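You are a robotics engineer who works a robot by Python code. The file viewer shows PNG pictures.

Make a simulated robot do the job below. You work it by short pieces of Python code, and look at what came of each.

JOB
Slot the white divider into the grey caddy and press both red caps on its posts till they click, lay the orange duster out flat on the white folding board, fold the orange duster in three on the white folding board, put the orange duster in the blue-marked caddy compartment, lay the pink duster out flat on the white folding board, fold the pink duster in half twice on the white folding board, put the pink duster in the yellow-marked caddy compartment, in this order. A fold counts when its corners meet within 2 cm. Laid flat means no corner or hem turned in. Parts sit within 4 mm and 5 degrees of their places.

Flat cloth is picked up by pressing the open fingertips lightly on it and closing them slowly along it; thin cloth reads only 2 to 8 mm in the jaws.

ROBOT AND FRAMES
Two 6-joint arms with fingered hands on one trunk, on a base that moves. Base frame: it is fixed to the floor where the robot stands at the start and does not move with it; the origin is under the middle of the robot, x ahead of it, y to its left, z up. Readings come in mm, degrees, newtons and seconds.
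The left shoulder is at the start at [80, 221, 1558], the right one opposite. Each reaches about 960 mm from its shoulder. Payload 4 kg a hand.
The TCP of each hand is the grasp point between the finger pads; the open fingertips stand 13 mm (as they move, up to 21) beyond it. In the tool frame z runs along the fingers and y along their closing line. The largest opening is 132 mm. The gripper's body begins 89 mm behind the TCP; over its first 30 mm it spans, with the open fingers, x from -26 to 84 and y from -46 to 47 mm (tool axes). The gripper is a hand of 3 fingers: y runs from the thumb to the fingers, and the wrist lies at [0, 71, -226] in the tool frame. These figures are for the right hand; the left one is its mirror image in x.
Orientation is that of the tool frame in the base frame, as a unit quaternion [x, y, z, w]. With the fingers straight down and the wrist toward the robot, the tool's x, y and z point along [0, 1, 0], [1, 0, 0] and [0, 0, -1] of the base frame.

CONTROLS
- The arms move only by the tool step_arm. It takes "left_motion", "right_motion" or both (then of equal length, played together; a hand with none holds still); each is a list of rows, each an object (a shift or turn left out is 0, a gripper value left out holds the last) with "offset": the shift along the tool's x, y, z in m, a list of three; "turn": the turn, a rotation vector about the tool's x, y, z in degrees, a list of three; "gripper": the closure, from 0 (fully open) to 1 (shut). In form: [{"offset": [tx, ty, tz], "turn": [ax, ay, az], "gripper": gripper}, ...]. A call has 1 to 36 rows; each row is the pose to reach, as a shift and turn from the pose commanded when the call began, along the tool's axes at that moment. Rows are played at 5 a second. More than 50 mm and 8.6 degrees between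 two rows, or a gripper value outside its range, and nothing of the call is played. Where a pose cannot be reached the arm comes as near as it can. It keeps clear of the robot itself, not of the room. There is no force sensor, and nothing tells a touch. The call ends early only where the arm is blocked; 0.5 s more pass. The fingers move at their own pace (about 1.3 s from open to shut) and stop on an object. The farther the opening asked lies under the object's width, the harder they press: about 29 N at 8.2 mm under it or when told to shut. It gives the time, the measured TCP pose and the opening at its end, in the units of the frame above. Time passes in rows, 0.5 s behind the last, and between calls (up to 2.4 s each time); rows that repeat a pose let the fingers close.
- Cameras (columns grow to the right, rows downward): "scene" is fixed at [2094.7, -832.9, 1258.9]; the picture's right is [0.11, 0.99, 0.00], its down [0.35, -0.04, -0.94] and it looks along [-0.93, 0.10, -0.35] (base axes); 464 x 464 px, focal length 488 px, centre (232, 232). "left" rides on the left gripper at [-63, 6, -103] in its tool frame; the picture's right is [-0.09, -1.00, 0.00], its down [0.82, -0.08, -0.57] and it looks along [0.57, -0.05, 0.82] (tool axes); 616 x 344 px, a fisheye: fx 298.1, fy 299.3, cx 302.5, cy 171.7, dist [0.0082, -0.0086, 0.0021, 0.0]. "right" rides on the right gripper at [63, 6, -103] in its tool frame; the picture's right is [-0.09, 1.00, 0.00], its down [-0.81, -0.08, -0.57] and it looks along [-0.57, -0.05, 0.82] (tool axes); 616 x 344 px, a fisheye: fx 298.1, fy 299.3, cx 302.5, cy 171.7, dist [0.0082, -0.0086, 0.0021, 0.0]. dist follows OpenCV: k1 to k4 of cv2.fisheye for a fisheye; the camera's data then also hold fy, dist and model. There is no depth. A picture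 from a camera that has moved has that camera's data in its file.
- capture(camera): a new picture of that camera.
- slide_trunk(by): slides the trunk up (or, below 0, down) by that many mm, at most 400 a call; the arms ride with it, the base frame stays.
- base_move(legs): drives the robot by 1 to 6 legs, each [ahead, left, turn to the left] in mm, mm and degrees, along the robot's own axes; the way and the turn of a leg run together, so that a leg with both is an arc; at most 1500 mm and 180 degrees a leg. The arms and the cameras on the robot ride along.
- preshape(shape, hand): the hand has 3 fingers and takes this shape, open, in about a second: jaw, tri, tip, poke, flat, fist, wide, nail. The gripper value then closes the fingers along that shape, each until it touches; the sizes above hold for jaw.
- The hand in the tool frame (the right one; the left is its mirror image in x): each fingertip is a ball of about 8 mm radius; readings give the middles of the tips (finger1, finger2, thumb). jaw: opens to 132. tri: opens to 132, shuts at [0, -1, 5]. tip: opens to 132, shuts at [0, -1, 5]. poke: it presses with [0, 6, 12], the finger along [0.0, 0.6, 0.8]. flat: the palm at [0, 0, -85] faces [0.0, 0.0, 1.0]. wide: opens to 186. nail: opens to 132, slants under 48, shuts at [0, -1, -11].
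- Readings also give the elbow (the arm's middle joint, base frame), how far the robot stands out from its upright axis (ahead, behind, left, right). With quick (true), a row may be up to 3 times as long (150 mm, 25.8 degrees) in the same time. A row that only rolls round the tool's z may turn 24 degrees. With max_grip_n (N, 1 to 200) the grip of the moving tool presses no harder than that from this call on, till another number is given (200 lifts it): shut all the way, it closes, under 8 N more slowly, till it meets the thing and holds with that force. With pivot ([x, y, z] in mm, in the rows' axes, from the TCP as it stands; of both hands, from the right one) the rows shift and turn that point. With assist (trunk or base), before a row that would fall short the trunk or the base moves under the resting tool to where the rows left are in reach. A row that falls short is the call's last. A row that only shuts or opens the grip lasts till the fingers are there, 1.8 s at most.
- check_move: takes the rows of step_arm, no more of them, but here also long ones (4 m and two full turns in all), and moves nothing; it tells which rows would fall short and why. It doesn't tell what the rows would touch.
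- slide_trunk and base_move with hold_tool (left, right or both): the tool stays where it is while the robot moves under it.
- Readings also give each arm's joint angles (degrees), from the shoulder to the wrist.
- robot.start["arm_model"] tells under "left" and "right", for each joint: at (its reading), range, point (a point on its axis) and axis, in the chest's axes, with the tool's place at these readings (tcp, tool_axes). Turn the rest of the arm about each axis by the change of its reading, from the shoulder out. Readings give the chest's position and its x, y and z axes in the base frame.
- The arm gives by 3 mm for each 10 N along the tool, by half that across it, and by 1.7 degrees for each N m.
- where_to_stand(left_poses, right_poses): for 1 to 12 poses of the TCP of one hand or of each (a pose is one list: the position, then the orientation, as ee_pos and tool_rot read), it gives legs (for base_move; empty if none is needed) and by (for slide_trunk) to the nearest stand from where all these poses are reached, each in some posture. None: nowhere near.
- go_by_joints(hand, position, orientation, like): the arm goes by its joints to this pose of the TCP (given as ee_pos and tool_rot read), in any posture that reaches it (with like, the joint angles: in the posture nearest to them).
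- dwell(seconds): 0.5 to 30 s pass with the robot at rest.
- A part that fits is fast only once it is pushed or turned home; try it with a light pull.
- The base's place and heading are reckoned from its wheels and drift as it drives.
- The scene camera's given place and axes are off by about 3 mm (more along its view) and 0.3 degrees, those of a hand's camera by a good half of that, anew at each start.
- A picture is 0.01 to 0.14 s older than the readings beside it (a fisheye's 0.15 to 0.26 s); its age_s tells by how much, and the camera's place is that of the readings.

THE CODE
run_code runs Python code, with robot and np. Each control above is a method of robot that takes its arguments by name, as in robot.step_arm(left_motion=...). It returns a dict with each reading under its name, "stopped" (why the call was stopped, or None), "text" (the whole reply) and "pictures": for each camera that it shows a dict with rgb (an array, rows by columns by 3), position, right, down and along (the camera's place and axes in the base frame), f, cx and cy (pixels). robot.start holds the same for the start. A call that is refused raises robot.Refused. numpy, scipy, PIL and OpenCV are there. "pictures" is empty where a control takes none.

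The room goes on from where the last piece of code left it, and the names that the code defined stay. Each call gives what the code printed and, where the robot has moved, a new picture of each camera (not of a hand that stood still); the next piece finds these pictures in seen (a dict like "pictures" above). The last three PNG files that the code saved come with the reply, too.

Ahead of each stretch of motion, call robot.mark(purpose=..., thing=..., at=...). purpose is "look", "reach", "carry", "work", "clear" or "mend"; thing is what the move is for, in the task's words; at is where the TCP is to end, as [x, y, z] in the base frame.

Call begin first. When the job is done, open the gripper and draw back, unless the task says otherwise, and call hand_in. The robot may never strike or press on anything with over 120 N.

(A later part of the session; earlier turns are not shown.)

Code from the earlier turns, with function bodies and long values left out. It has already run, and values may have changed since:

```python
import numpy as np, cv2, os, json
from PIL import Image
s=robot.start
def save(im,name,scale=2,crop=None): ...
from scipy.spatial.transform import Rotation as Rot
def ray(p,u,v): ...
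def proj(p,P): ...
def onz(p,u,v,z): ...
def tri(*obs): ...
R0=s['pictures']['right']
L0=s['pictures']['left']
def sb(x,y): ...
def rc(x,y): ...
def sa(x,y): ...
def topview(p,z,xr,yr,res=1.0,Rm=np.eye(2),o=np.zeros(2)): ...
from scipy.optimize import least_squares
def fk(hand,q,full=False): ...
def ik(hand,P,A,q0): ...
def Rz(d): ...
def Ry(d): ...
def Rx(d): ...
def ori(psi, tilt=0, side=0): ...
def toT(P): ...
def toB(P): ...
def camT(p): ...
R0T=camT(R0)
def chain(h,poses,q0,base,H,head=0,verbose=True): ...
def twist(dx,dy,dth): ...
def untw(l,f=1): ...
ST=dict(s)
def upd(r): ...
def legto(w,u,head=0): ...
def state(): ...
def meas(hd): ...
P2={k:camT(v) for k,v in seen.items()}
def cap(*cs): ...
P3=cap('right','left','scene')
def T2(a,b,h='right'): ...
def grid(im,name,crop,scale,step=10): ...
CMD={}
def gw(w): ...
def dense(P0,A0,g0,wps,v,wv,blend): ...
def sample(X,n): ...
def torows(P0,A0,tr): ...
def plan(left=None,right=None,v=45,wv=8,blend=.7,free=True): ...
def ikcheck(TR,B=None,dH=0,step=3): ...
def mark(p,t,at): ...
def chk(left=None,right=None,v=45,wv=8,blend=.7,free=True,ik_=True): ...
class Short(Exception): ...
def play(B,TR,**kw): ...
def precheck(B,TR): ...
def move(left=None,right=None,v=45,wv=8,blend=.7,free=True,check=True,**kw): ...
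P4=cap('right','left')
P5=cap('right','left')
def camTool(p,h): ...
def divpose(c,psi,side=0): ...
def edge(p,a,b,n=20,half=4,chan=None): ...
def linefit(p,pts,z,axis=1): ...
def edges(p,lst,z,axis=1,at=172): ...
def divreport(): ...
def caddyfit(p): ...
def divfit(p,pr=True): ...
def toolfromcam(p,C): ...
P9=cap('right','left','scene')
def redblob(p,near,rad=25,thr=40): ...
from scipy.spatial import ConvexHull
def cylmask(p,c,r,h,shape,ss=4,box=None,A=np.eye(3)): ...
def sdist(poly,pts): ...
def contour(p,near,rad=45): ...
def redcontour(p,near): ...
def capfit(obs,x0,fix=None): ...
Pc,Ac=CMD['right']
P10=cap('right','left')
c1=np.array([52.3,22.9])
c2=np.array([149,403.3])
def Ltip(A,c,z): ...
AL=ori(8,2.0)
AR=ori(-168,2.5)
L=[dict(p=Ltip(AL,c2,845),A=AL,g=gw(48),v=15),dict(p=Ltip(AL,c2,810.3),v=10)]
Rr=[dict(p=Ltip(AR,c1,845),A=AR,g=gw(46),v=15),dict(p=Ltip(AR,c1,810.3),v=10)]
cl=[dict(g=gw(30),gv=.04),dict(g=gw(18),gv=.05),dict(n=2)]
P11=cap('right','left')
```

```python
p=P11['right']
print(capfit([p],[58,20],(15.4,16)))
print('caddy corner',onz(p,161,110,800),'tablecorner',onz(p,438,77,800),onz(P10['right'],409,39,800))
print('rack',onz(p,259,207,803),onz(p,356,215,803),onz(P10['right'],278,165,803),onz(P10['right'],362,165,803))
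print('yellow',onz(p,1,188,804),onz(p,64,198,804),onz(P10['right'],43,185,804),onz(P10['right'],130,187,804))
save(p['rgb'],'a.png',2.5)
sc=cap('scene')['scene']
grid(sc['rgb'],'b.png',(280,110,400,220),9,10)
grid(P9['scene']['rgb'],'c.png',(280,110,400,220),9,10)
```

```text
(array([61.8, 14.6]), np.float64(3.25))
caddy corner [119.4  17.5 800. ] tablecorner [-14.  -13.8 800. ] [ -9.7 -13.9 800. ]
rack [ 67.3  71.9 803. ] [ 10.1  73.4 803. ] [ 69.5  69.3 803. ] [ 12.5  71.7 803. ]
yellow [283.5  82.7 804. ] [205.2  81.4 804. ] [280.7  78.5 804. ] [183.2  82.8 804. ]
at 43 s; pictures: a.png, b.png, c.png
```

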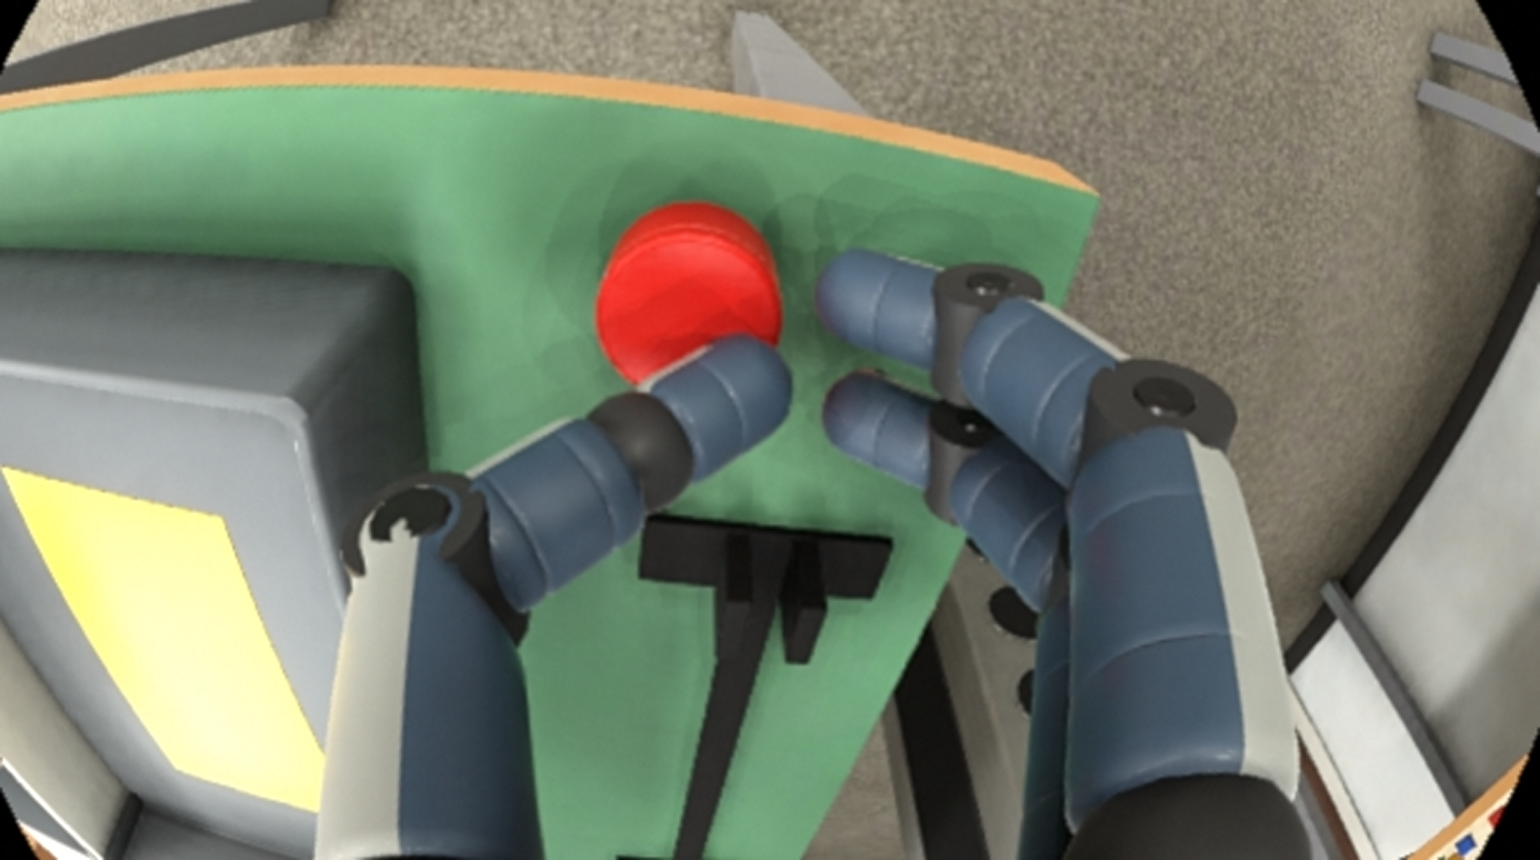

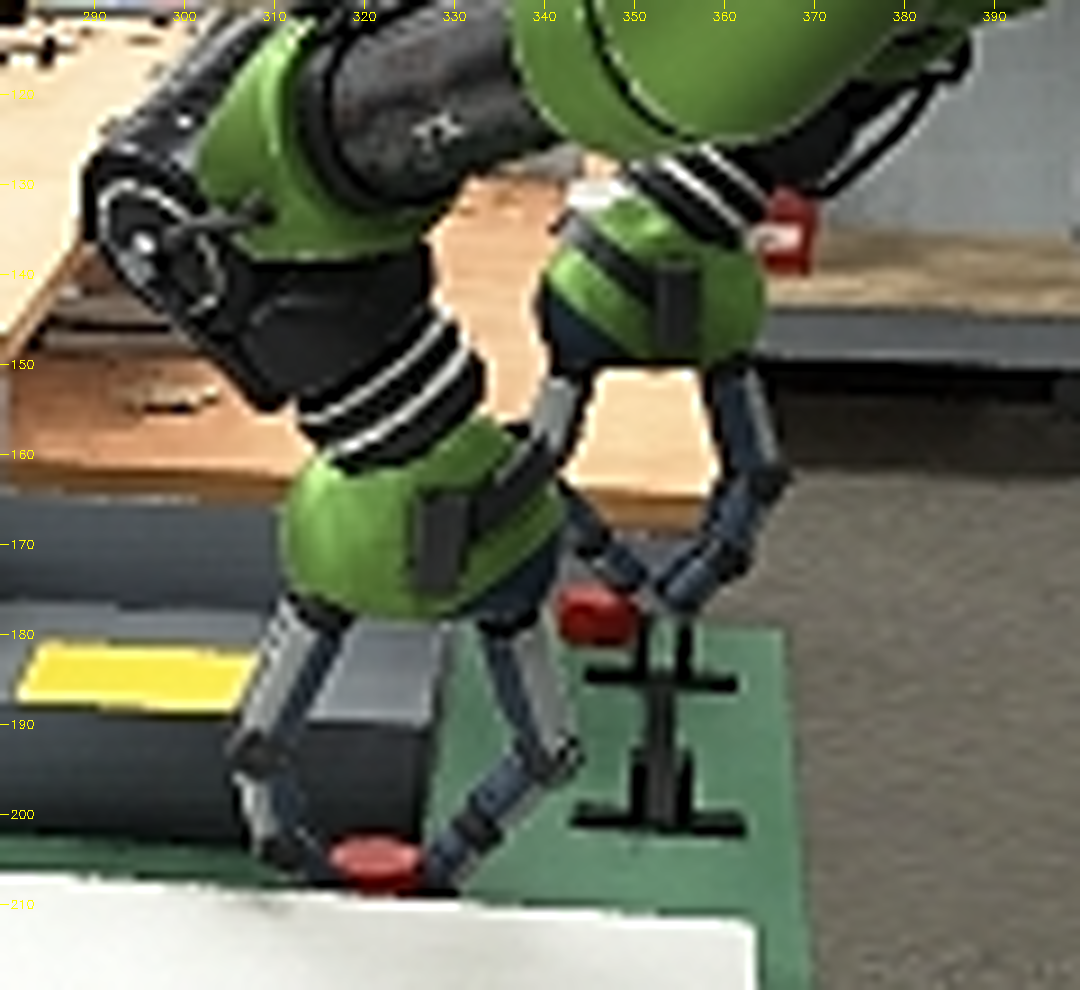

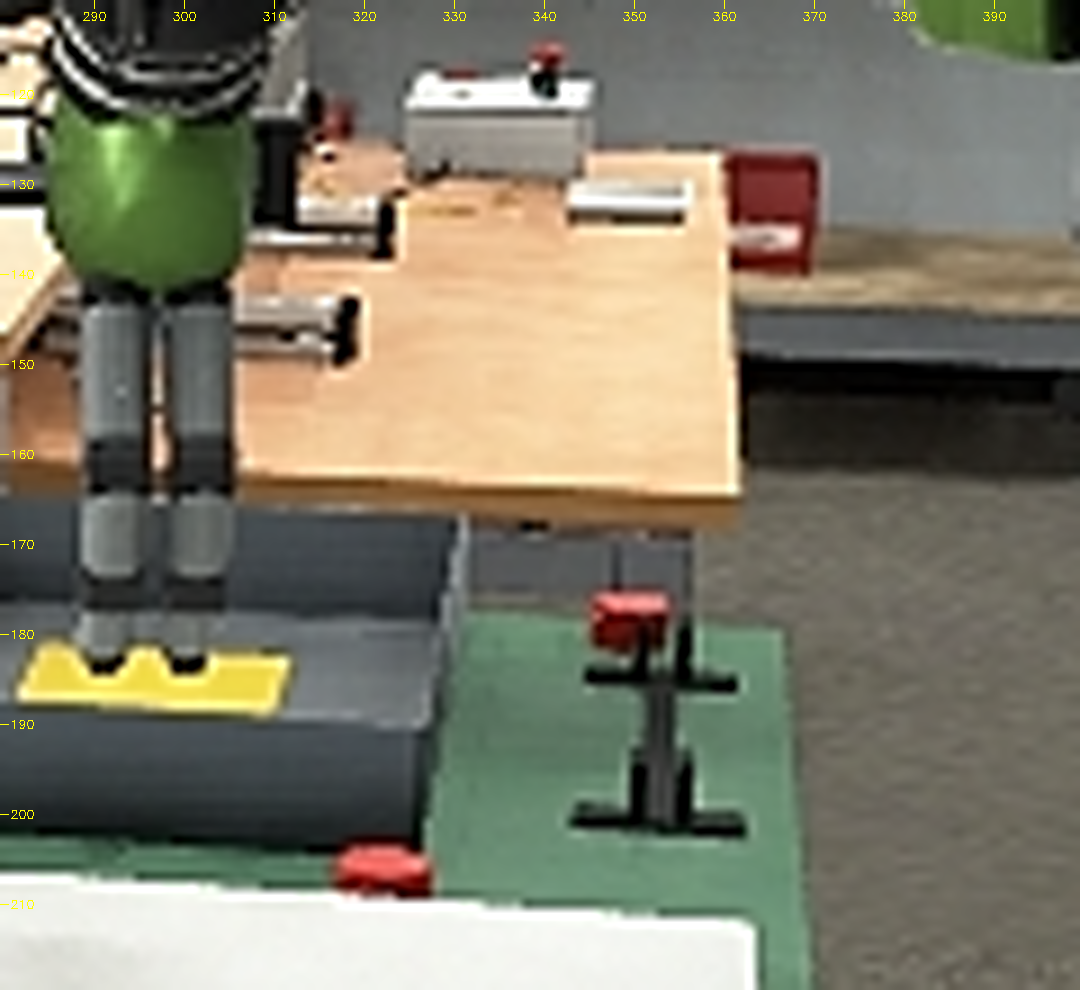

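```python
mark('mend','red cap',[65,15,860])
Pc,Ac=CMD['right']
Rr=[dict(p=Pc+[0,0,35],v=15),dict(p=[60,18,862],A=ori(-185,2.5),g=gw(35),v=20),dict(p=[64,15,862],A=ori(-215,2.5),g=gw(48))]
Pl,Al=CMD['left']
L=[dict(p=Pl+[0,0,40],v=15),dict(p=[200,390,915],A=ori(20,2),v=35),dict(p=[369,336,917],A=ori(40,2),v=35)]
r=move(L,Rr,free=False)
P12=cap('right','left'); state()
print(capfit([P12['right']],[64,15,15,16]))
print(ST['left_fingertips'],ST['right_fingertips'])
save(P12['left']['rgb'],'b.png',5,(180,20,420,220))
```

```text
left at [368.4 335.  917.7] err [-0.6 -1.   0.7] rot [ 0.2 -0.1 -0.3] w 26.5 H 1558.2 t 46.4
  right at [ 65.4  14.3 861.6] err [ 1.4 -0.7 -0.4] rot [ 0.1 -0.1  0.4] w 45.1 H 1558.2 t 46.4
t 46.4 base [-113.3  521.2] -0.5 H 1558.2
left [368.4 335.  917.7] y [0.77, 0.64, 0.04] z [0.029, 0.026, -0.999] psi 39.7 w 26.5 [-38.6, 38.8, 0.0, 32.9, 37.4, -82.1, 70.0]
right [ 65.4  14.3 861.6] y [-0.82, 0.57, 0.04] z [-0.035, 0.027, -0.999] psi 145.4 w 45.1 [78.2, -17.2, 0.0, 96.7, 31.4, -55.0, 123.4]
(array([98.7, 26.2, 12.5, 26.4]), np.float64(2.1))
[[-12.5, 20.8, 4.0], [12.2, 19.4, 3.4], [0.7, -17.4, 1.2]] [[11.8, 30.7, 5.4], [-12.3, 30.7, 5.5], [-0.3, -34.0, 5.4]]
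at 46 s; pictures: scene, right, left, b.png
```

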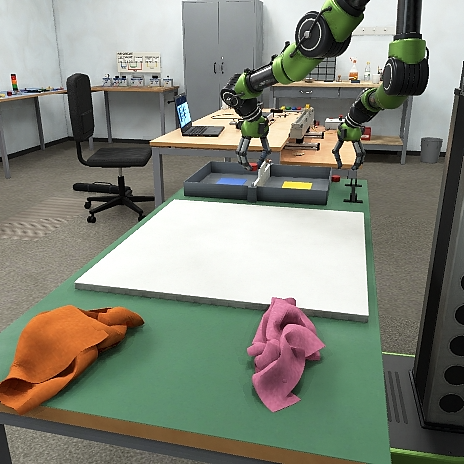

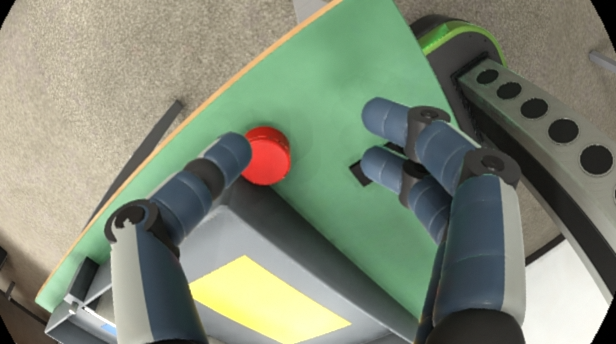

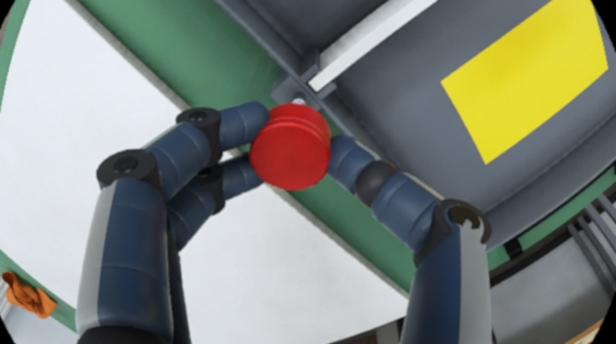

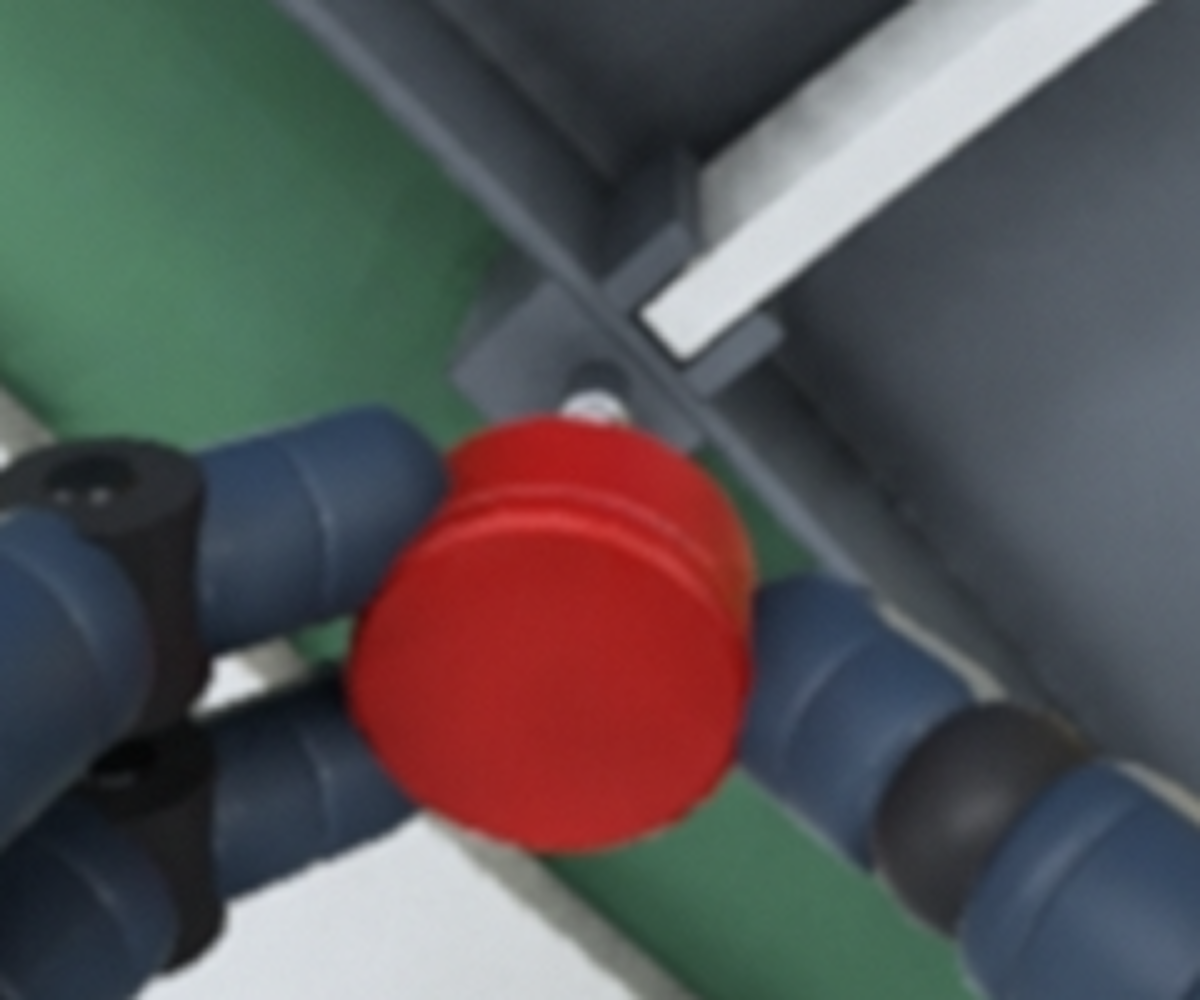

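```python
p=P12['right']
c=redcontour(p,np.array([268,155]))
sel=c[(c[:,0]>256)|(c[:,1]>176)|(c[:,1]<133)][::2]
def f(x): return sdist(cylmask(p,np.r_[x[:2],x[2]],15.3,16,None),sel)
rr=least_squares(f,[100,25,800],loss='soft_l1',f_scale=.3); print(rr.x,np.abs(rr.fun).mean())
rr=least_squares(lambda x:f([*x,800]),[100,25],loss='soft_l1',f_scale=.3); print(rr.x,np.abs(rr.fun).mean())
print('corner top',onz(p,228,207,850),'yellow',onz(p,243,256,804),onz(p,352,323,804))
grid(p['rgb'],'a.png',(180,90,400,260),6,10)
# left cap in the hand
pl=P12['left']; CL=camTool(pl,'left'); print(CL['position'])
Al0=Rot.from_quat(s['left_tool_rot']).as_matrix()
CL0=dict(pl); CL0['position']=(L0['position']-s['left_ee_pos'])@Al0
for k in('right','down','along'): CL0[k]=L0[k]@Al0
A0=Rot.from_quat(s['right_tool_rot']).as_matrix()
CR0=dict(p); CR0['position']=(R0['position']-s['right_ee_pos'])@A0
for k in('right','down','along'): CR0[k]=R0[k]@A0
print(CL0['position'],camTool(P12['right'],'right')['position'])
def held(p,x0,r=15.2,h=16):
    c=redcontour(p,proj(p,x0))[::2]
    def f(x):
        A=Rot.from_rotvec(np.radians([x[3],x[4],0])).as_matrix()
        return sdist(cylmask(p,x[:3],r,h,None,A=A),c)
    rr=least_squares(f,np.r_[x0,0,0],loss='soft_l1',f_scale=.3); return rr.x,np.abs(rr.fun).mean()
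print(held(pl,meas('left')[0]-[0,0,14]))
print('post top',[onz(pl,180+595/5-.5,20+424/5-.5,z) for z in(860,862)],'div end',onz(pl,180+662/5-.5,20+338/5-.5,850),'boss',onz(pl,180+450/5-.5,20+378/5-.5,850))
```

```text
[ 99.8  24.3 807. ] 0.41302602672440025
[102.6  27.6] 1.0240425302920095
corner top [117.3  19.9 850. ] yellow [187.   87.2 804. ] [191.8 263.3 804. ]
[ -61.4    7.3 -101.8]
[ -63.8    6.4 -101.7] [  62.1    7.4 -100.9]
(array([373.9, 337. , 909.6,  -2.4,   1.3]), np.float64(0.7411497621721209))
post top [array([370.4, 341. , 860. ]), array([370.9, 340.3, 862. ])] div end [370.1 330.6 850. ] boss [384.4 352.4 850. ]
at 46 s; pictures: a.png
```

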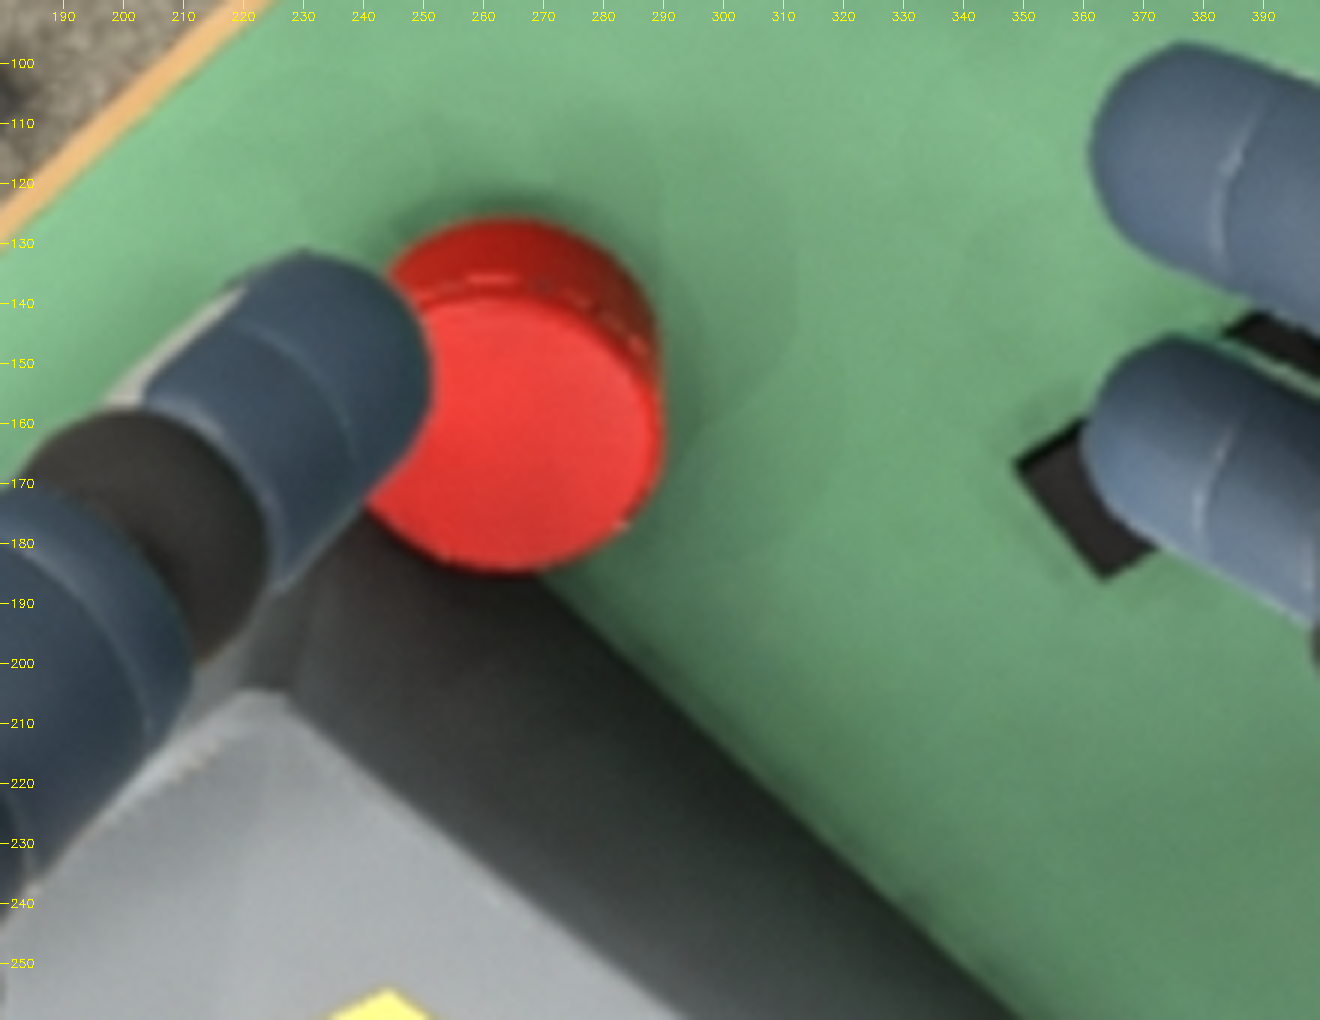

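```python
def capsil(p,c,rb,rt,h,A=np.eye(3)):
    t=np.linspace(0,2*np.pi,64,endpoint=False); cs=np.c_[np.cos(t),np.sin(t),0*t]
    pts=np.r_[cs*rb,cs*rt+[0,0,h-3],cs*rt+[0,0,h-.5]]@A.T+c
    return proj(p,pts)
views=[(P10['left'],[149,403],None),(P11['left'],[150,405],None),(P4['right'],[149,401],None),(P5['right'],[150,401],None),(P3['left'],[146,401],None),(P10['right'],[52,23],None),(P12['right'],[101,26],lambda c:(c[:,0]>256)|(c[:,1]>176)|(c[:,1]<133)),(P11['right'],[63,15],lambda c:c[:,1]<130),(R0T,[61,37],None)]
cs=[]
for q,c0,fl in views:
    c=redcontour(q,proj(q,np.r_[c0,808])); 
    if fl: c=c[fl(c)]
    cs.append(c[::max(1,len(c)//100)])
def f(x):
    return np.concatenate([sdist(capsil(v[0],np.r_[x[5+2*i:7+2*i],x[0]],x[1],x[2],x[3]),c)-x[4] for i,(v,c) in enumerate(zip(views,cs))])
rr=least_squares(f,np.r_[800,15,15.5,16,0,np.concatenate([v[1] for v in views])],loss='soft_l1',f_scale=.3)
print(rr.x.round(2).tolist(),np.abs(rr.fun).mean())
i=0
for c in cs: print(round(np.abs(rr.fun[i:i+len(c)]).mean(),2),round(rr.fun[i:i+len(c)].mean(),2),end=' | '); i+=len(c)
CAP=rr.x[:5]
grid(P10['left']['rgb'],'a.png',(260,55,350,145),10,10)
grid(P10['right']['rgb'],'b.png',(260,55,350,145),10,10)
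```

```text
[808.04, 15.23, 15.4, 17.54, -0.75, 150.47, 400.69, 151.48, 401.46, 162.52, 399.61, 170.82, 400.41, 154.0, 401.04, 52.3, 19.47, 98.82, 23.68, 61.55, 11.9, 57.13, 43.46] 0.3970565555168059
0.46 0.46 | 0.95 -0.08 | 0.13 0.1 | 0.24 -0.24 | 0.29 0.29 | 0.77 -0.77 | 0.39 -0.0 | 0.28 -0.19 | 0.23 -0.11 |
at 46 s; pictures: a.png, b.png
```

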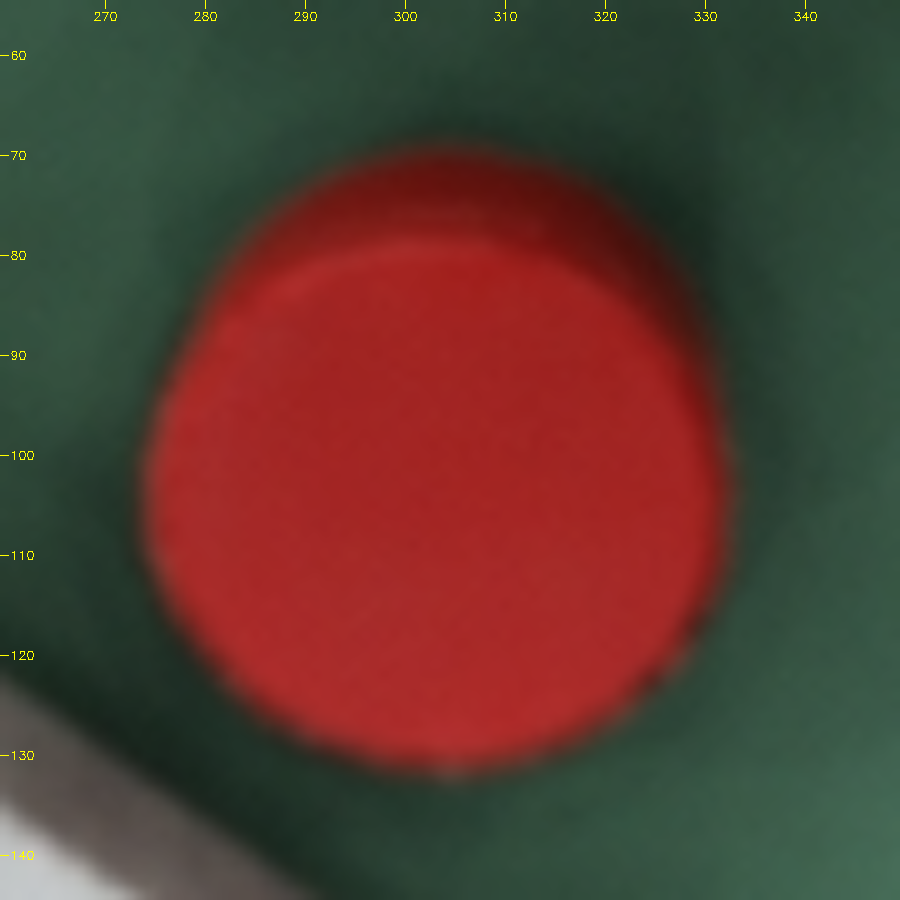

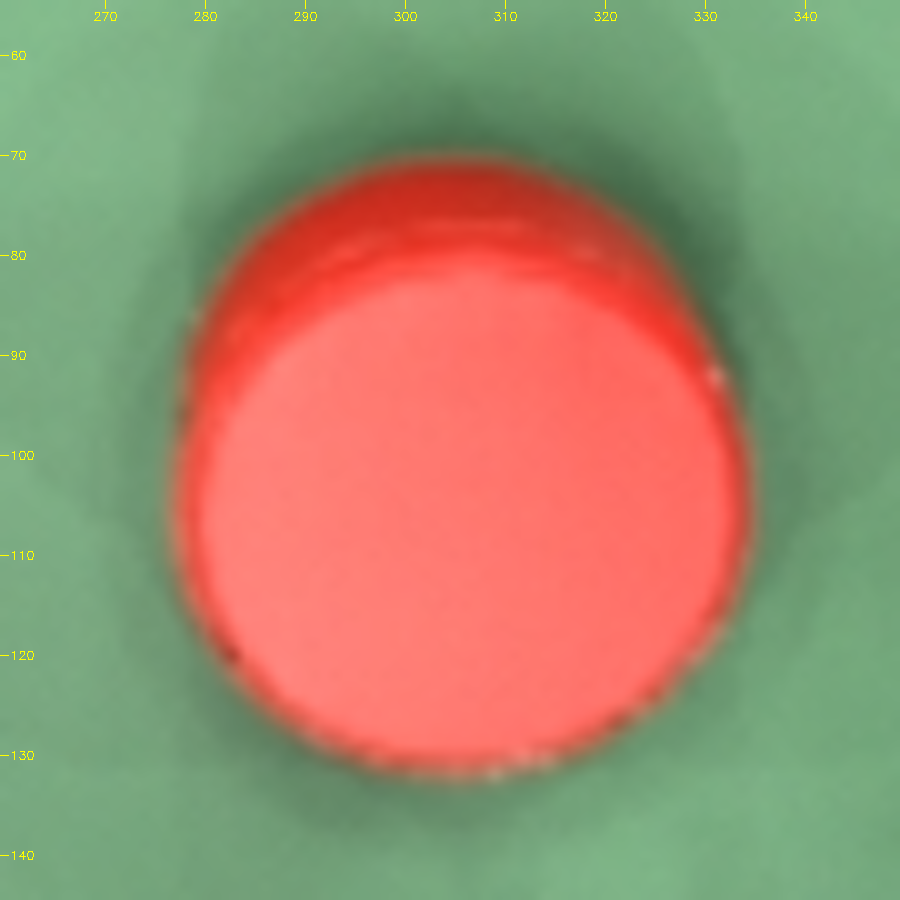

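```python
def redcontour(p,near):
    im=p['rgb'].astype(float); f=(im[...,0]-im[...,1])/(im[...,0]+im[...,1]+20)
    up=cv2.resize(f.astype(np.float32),None,fx=4,fy=4,interpolation=cv2.INTER_LINEAR)
    m=(up>0.16).astype(np.uint8); cs,_=cv2.findContours(m,cv2.RETR_EXTERNAL,cv2.CHAIN_APPROX_NONE)
    cs=[(c[:,0,:]+.5)/4-.5 for c in cs if len(c)>40]
    return min(cs,key=lambda c:np.linalg.norm(c.mean(0)-near))
for q,c0,fl in views:
    c=redcontour(q,proj(q,np.r_[c0,808]))
    if fl: c=c[fl(c)]
    rr=least_squares(lambda x:sdist(cylmask(q,np.r_[x[:2],800],x[2],x[3],None),c[::2]),np.r_[c0,15.5,17],loss='soft_l1',f_scale=.3); print(rr.x,np.abs(rr.fun).mean().round(2))
cl=dict(CL0); cl['rgb']=pl['rgb']
for z in (-10,-8,-6,-4,-2): print(z,onz(cl,289.4,156,z),np.linalg.norm(onz(cl,249.3,156,z)-onz(cl,329.6,156,z)))
for z in (8,10,12,14): print('bottom near pt',z,onz(cl,291.5,103,z))
# check camera against fingertip balls: open hand pictures
for q,C,tips in((L0,CL0,s['left_fingertips']),(R0,CR0,s['right_fingertips'])):
    print(proj(C,np.array(tips)))
grid(L0['rgb'],'a.png',(90,80,500,200),3,20)
```

```text
[148.9 403.8  16.5  16.4] 0.16
[151.1 405.4  16.2  19.4] 0.82
[149.8 400.3  15.8  16.8] 0.11
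[152.9 401.6  15.5  17.1] 0.1
[144.3 401.4  16.3  16.1] 0.09
[51.8 22.9 15.9 15.9] 0.14
[103.   27.   16.3  16.8] 0.38
[61.6 15.3 16.1 16. ] 0.1
[61.4 36.8 15.9 16. ] 0.12
-10 [ -6.4   5.9 -10. ] 29.319080140427484
-8 [-5.2  5.9 -8. ] 29.958669689843944
-6 [-3.9  5.9 -6. ] 30.59825923926041
-4 [-2.7  5.9 -4. ] 31.23784878867688
-2 [-1.4  5.9 -2. ] 31.877438338093345
bottom near pt 8 [-19.7   6.8   8. ]
bottom near pt 10 [-18.9   6.8  10. ]
bottom near pt 12 [-18.1   6.8  12. ]
bottom near pt 14 [-17.3   6.8  14. ]
[[136.5 116.2]
 [145.8 162.9]
 [462.9 166.8]]
[[467.  116.4]
 [458.3 162.4]
 [142.3 166.4]]
at 46 s; pictures: a.png
```

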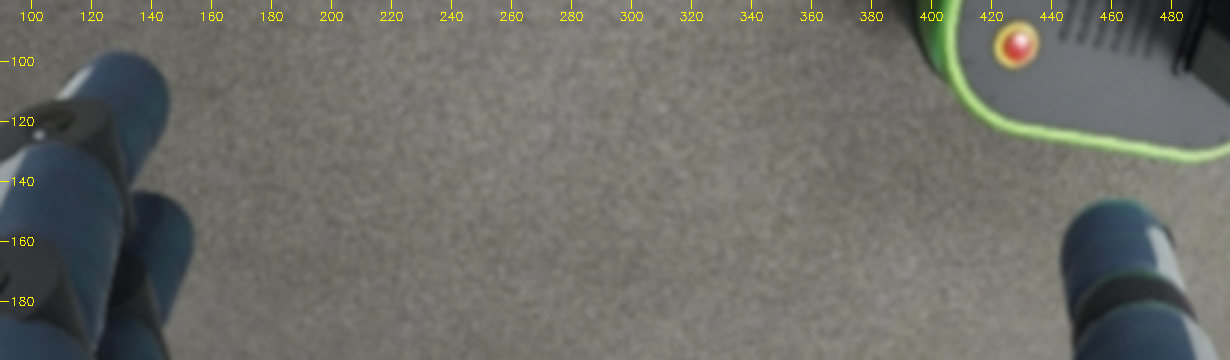

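```python
def held(p,C,x0,fl=None,r=16,h=16):
    q=dict(C); q['rgb']=p['rgb']
    c=redcontour(q,proj(q,np.array(x0)+[0,0,8]))[::2]
    if fl: c=c[fl(c)]
    def f(x):
        A=Rot.from_rotvec(np.radians([x[3],x[4],0])).as_matrix()
        return sdist(cylmask(q,x[:3],r,h,None,A=A),c)
    rr=least_squares(f,np.r_[x0,0,0],loss='soft_l1',f_scale=.3); x=rr.x
    A=Rot.from_rotvec(np.radians([x[3],x[4],0])).as_matrix()
    print('top',x[:3],'tilt',x[3:],'bottom',x[:3]+A[:,2]*h,'res',np.abs(rr.fun).mean().round(2))
    im=cv2.resize(p['rgb'],None,fx=6,fy=6,interpolation=cv2.INTER_CUBIC).copy()
    for u,v in cylmask(q,x[:3],r,h,None,A=A): cv2.circle(im,(int((u+.5)*6),int((v+.5)*6)),2,(0,255,255),-1)
    Image.fromarray(im[60*6:220*6,220*6:400*6]).save('a.png')
    return x[:3]+A[:,2]*h,A
bL,AcL=held(pl,CL0,[-1,5,-2],lambda c:~((c[:,0]<272)&(c[:,1]<142)))
P,A=toolfromcam(pl,CL0); print('cap bottom',P+A@bL,'axis',(A@AcL[:,2]).round(3).tolist(),P)
grid(pl['rgb'],'b.png',(265,60,345,115),14,5)
```

```text
top [-2.9  6.3 -5.3] tilt [ 4.8 -0.9] bottom [-3.1  4.9 10.6] res 0.37
cap bottom [373.3 338.1 907.4] axis [-0.029, -0.043, -0.999] [367.2 337.1 917.8]
at 46 s; pictures: a.png, b.png
```

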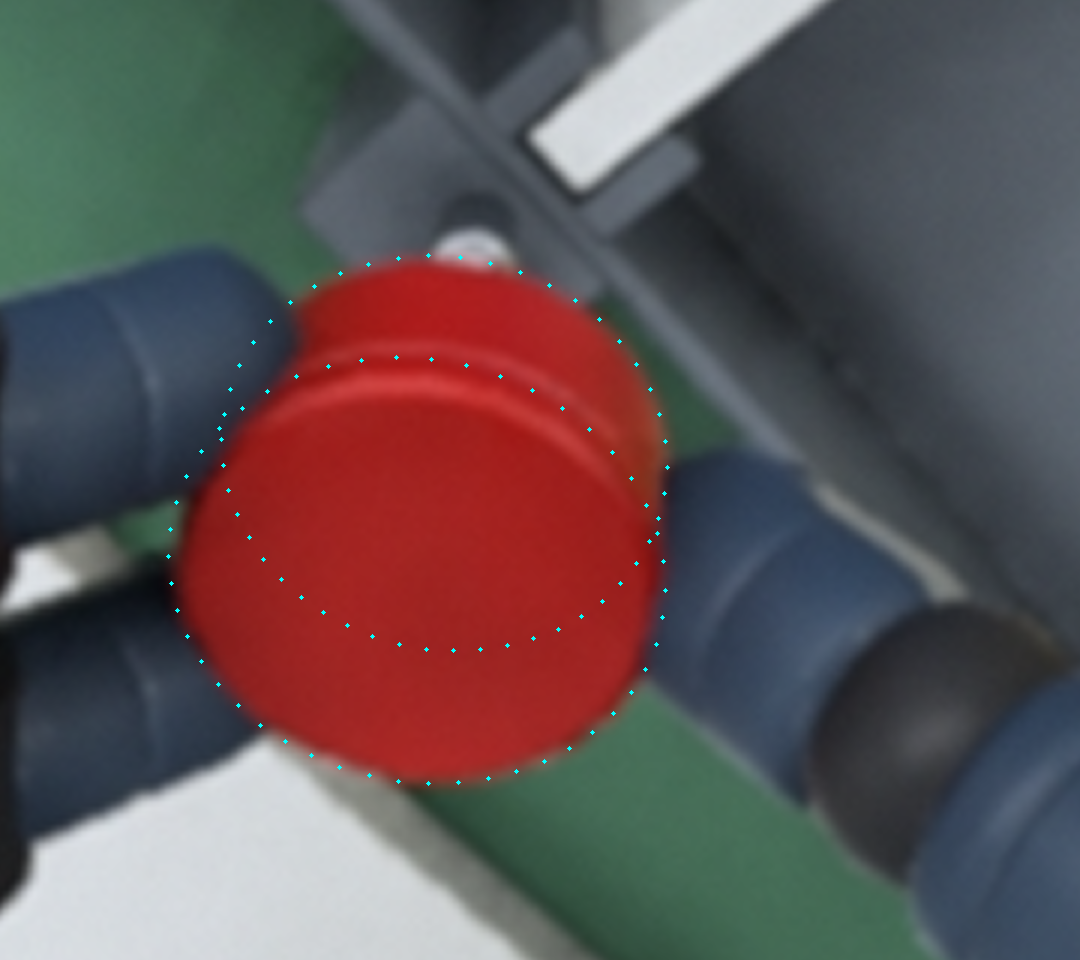

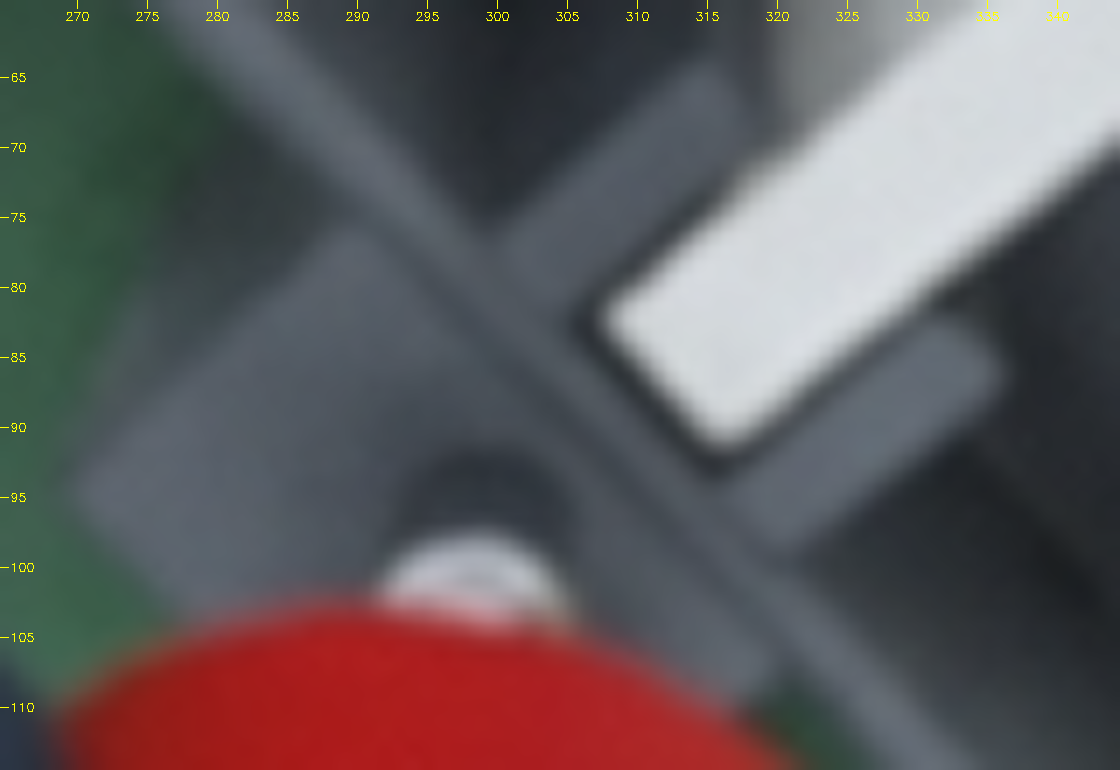

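```python
print('post',onz(pl,298.3,104.5,861),onz(pl,299,97.8,850))
bL=np.array([-1.9,4.9,13.])
P,A=toolfromcam(pl,CL0); cb=P+A@bL; print(cb)
post=(onz(pl,298.3,104.5,861)+onz(pl,299,97.8,850))/2
Pc,Ac=CMD['left']
A1=Ac@Rx(-2.6)
b1=Pc+Ac@bL+np.r_[(post-cb)[:2],865-cb[2]]
PL=b1-A1@bL; print(PL,(A1@AcL[:,2]).round(3).tolist())
L=[dict(p=PL+[0,0,20],A=A1,v=12),dict(p=PL,v=7)]
c1=np.array([102.5,26.8]); AR=ori(-91,4.5)
Rr=[dict(p=[75,18,868],A=ori(-140,3)),dict(p=Ltip(AR,c1,856),A=AR,g=gw(47))]
mark('carry','red caps',PL)
r=move(L,Rr,free=False)
P13=cap('right','left'); state()
save(P13['left']['rgb'],'a.png',6,(200,20,400,200));save(P13['right']['rgb'],'b.png',2.5)
```

```text
post [370.6 340.8 861. ] [370.6 340.9 850. ]
[372.5 339.1 905. ]
[366.7 337.4 876.7] [0.007, -0.015, -1.0]
left 18 rows; end q [-39.  46.   0.  12.  38. -68.  62.] short: [(9, 1, [-39.0, 47.0, 0.0, 12.0, 37.0, -70.0, 63.0]), (11, 4, [-39.0, 46.0, 0.0, 12.0, 37.0, -70.0, 63.0]), (13, 6, [-39.0, 46.0, 0.0, 12.0, 38.0, -69.0, 63.0]), (15, 7, [-39.0, 46.0, 0.0, 12.0, 38.0, -68.0, 62.0]), (17, 7, [-39.0, 46.0, 0.0, 12.0, 38.0, -68.0, 62.0])]
right 18 rows; end q [  66.   -3.    0.   83.   15. -113.   26.] short: []
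Traceback (most recent call last):
  File "code39", line 14, in <module>
    r=move(L,Rr,free=False)
  File "code16", line 31, in move
    ikcheck(TR,step=2); raise Short('not moved: '+t[:800])
                        ^^^^^^^^^^^^^^^^^^^^^^^^^^^^^^^^^^
Short: not moved: left hand would fall short: row 13, 14, 15, 16, 17, 18 (row 13: the arm is stretched; short by 4.0 mm and 0.0 degrees; the last pose is in reach with the trunk moved by -150.0 mm; with assist the robot looks for a place from which the rows are in reach)
at 46 s; pictures: scene
```

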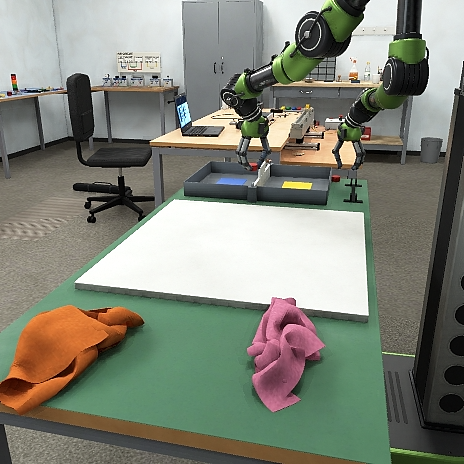

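```python
A1=Rz(35)@Ac@Rx(-2.6)
PL=b1-A1@bL; print(PL,(A1@AcL[:,2]).round(3).tolist())
L=[dict(p=PL+[0,0,22],A=A1,v=12),dict(p=PL+[0,0,2],v=7)]
B,TR=plan(L,Rr,free=False); ikcheck(TR,step=4)
r=move(L,Rr,free=False)
P13=cap('right','left'); state()
save(P13['left']['rgb'],'a.png',6,(200,20,400,200));save(P13['right']['rgb'],'b.png',2.5)
```

```text
[369.1 334.6 876.7] [0.014, -0.008, -1.0]
left 18 rows; end q [-40.  35.   0.  34.  38. -58.  97.] short: []
right 18 rows; end q [  66.   -3.    0.   83.   15. -113.   26.] short: []
  left at [368.8 334.5 880.1] err [-0.3 -0.1  1.4] rot [-0.5  0.2 -0.4] w 26.4 H 1558.2 t 50.6
  right at [104.5  26.1 857.9] err [ 2.  -1.  -2.1] rot [ 0.4 -0.1  0.2] w 45.1 H 1558.2 t 50.6
t 50.6 base [-113.3  521.2] -0.5 H 1558.2
left [368.8 334.5 880.1] y [0.26, 0.96, 0.07] z [0.017, 0.068, -0.997] psi 74.6 w 26.4 [-39.9, 33.1, 0.0, 36.5, 38.2, -59.0, 97.9]
right [104.5  26.1 857.9] y [-0.01, -1.0, 0.07] z [0.0, -0.072, -0.997] psi -90.8 w 45.1 [66.5, -2.3, 0.0, 83.1, 15.0, -113.4, 25.6]
at 51 s; pictures: scene, right, left, a.png, b.png
```

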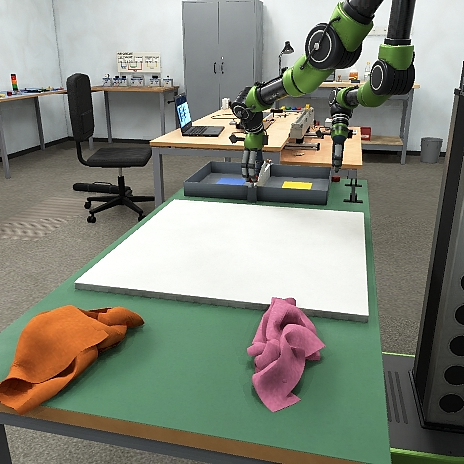

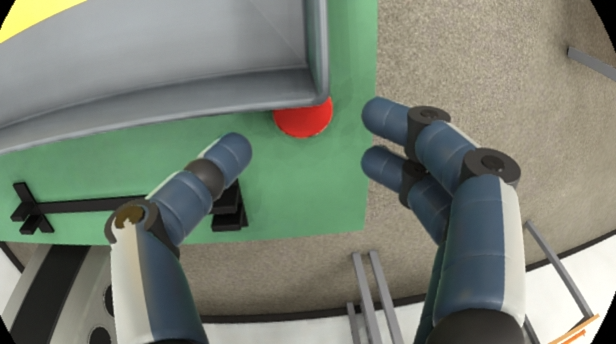

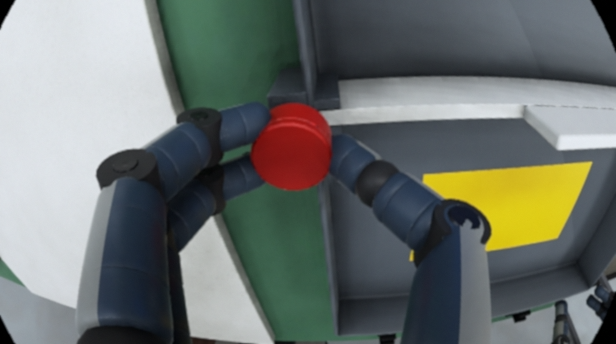

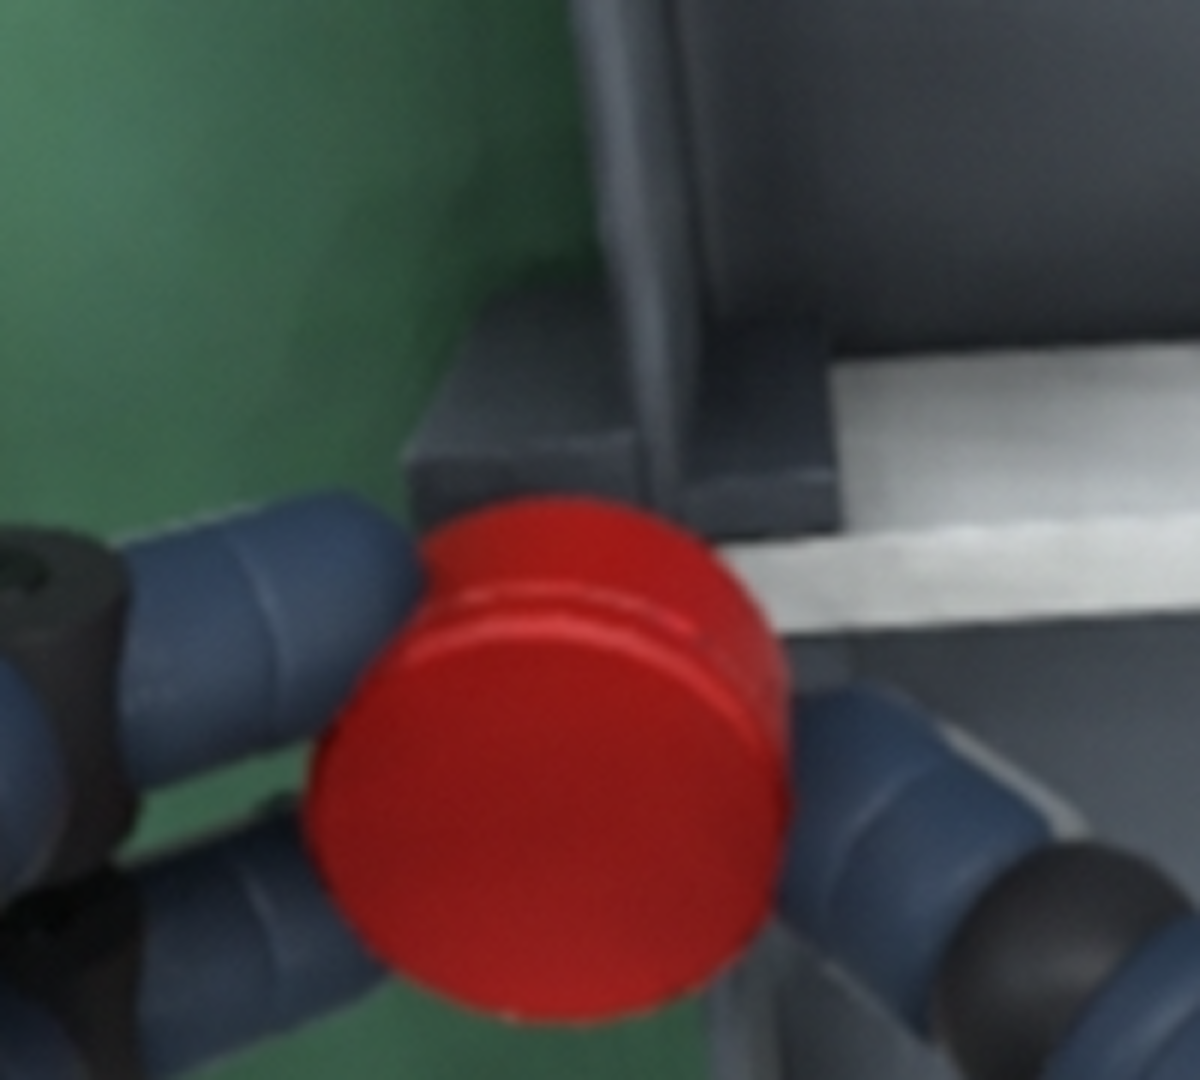

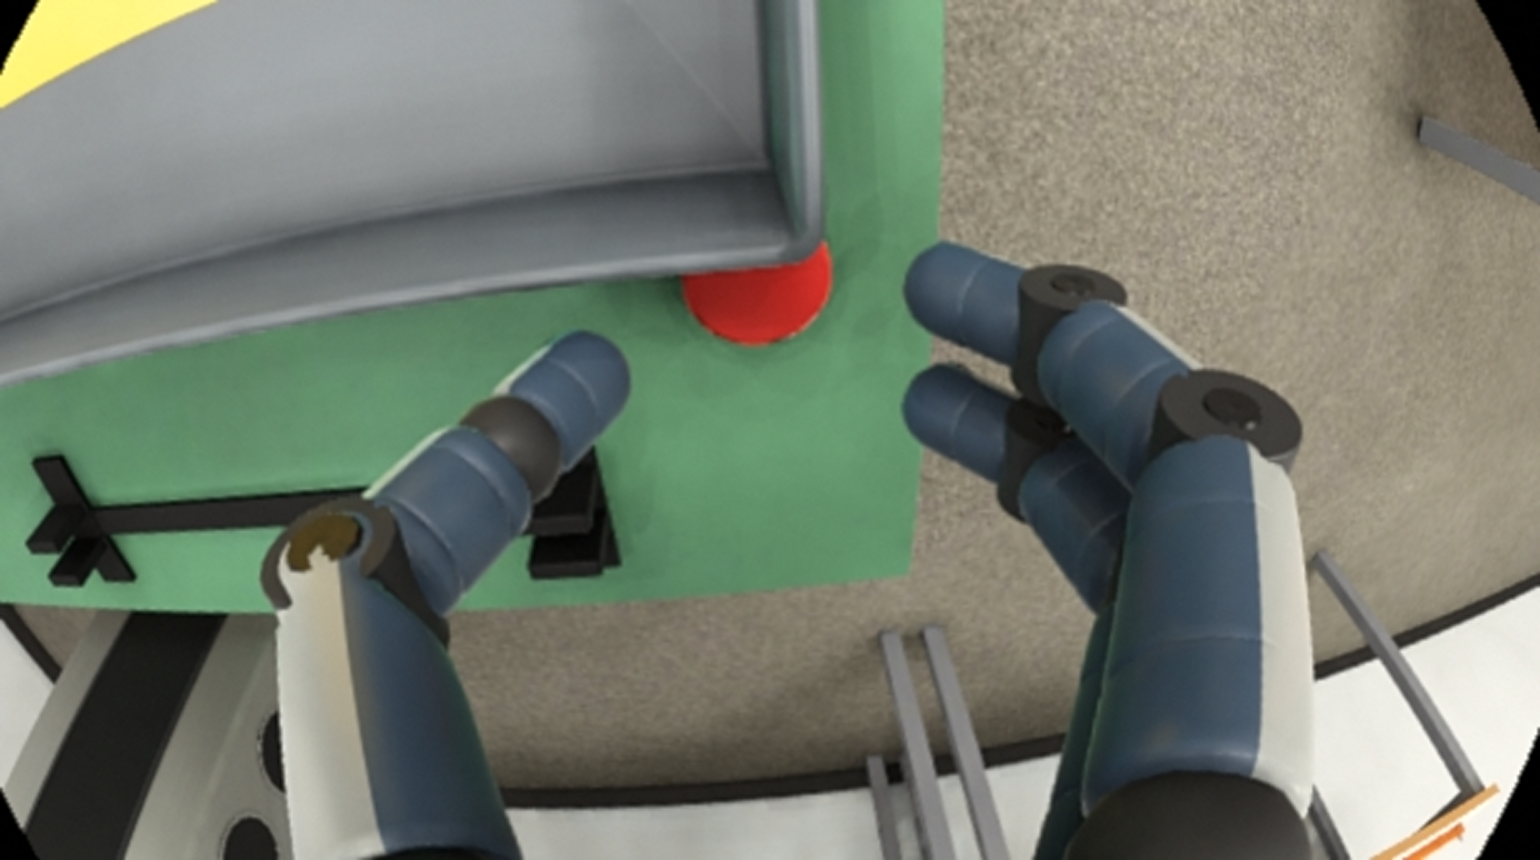

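```python
pl2=P13['left']
def z6(x,y): return (200+(x+.5)/6-.5,20+(y+.5)/6-.5)
for nm,a,b in(('boss corner',(269.2,94.6),z6(405,458)),('boss/wall',(289.8,74.8),z6(640,430)),('rib end',(315.3,63),z6(836,468))):
    print(nm,onz(pl,*a,850),onz(pl2,*b,850),onz(pl2,*b,850)-onz(pl,*a,850))
print('div mid',onz(pl,311.8,86.5,850),onz(pl,335,68.5,850),onz(pl2,*z6(850,583),850),onz(pl2,*z6(1150,567),850))
P,A=toolfromcam(pl2,CL0); cb=P+A@bL; print('cap',cb,(A@AcL[:,2]).round(3).tolist())
p=P13['right']; c=redcontour(p,np.array([302,120])); sel=c[c[:,1]>113]
rr=least_squares(lambda x:sdist(cylmask(p,np.r_[x[:2],800],16,16,None),sel),[100,25],loss='soft_l1',f_scale=.3); print('cap1',rr.x,np.abs(rr.fun).mean())
print('wall',onz(p,*rc(700,272),850),onz(p,*rc(400,307),850),onz(p,*rc(820,200),850),'tool',toolfromcam(p,CR0)[0])
```

```text
boss corner [384.8 352.3 850. ] [385.1 350.9 850. ] [ 0.3 -1.4  0. ]
boss/wall [384.6 334.5 850. ] [384.4 332.2 850. ] [-0.2 -2.3  0. ]
rib end [379.4 318.9 850. ] [379.2 317.6 850. ] [-0.2 -1.3  0. ]
div mid [370.4 330.4 850. ] [369.2 312.9 850. ] [369.3 317.7 850. ] [367.9 293.3 850. ]
cap [370.5 339.3 867.5] [0.01, -0.015, -1.0]
cap1 [105.   23.9] 0.15030988796519185
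wall [121.7  33.6 850. ] [124.5  85.  850. ] [131.2  13.6 850. ] tool [102.8  27.7 858.2]
at 51 s; pictures: none, as the robot has not moved
```

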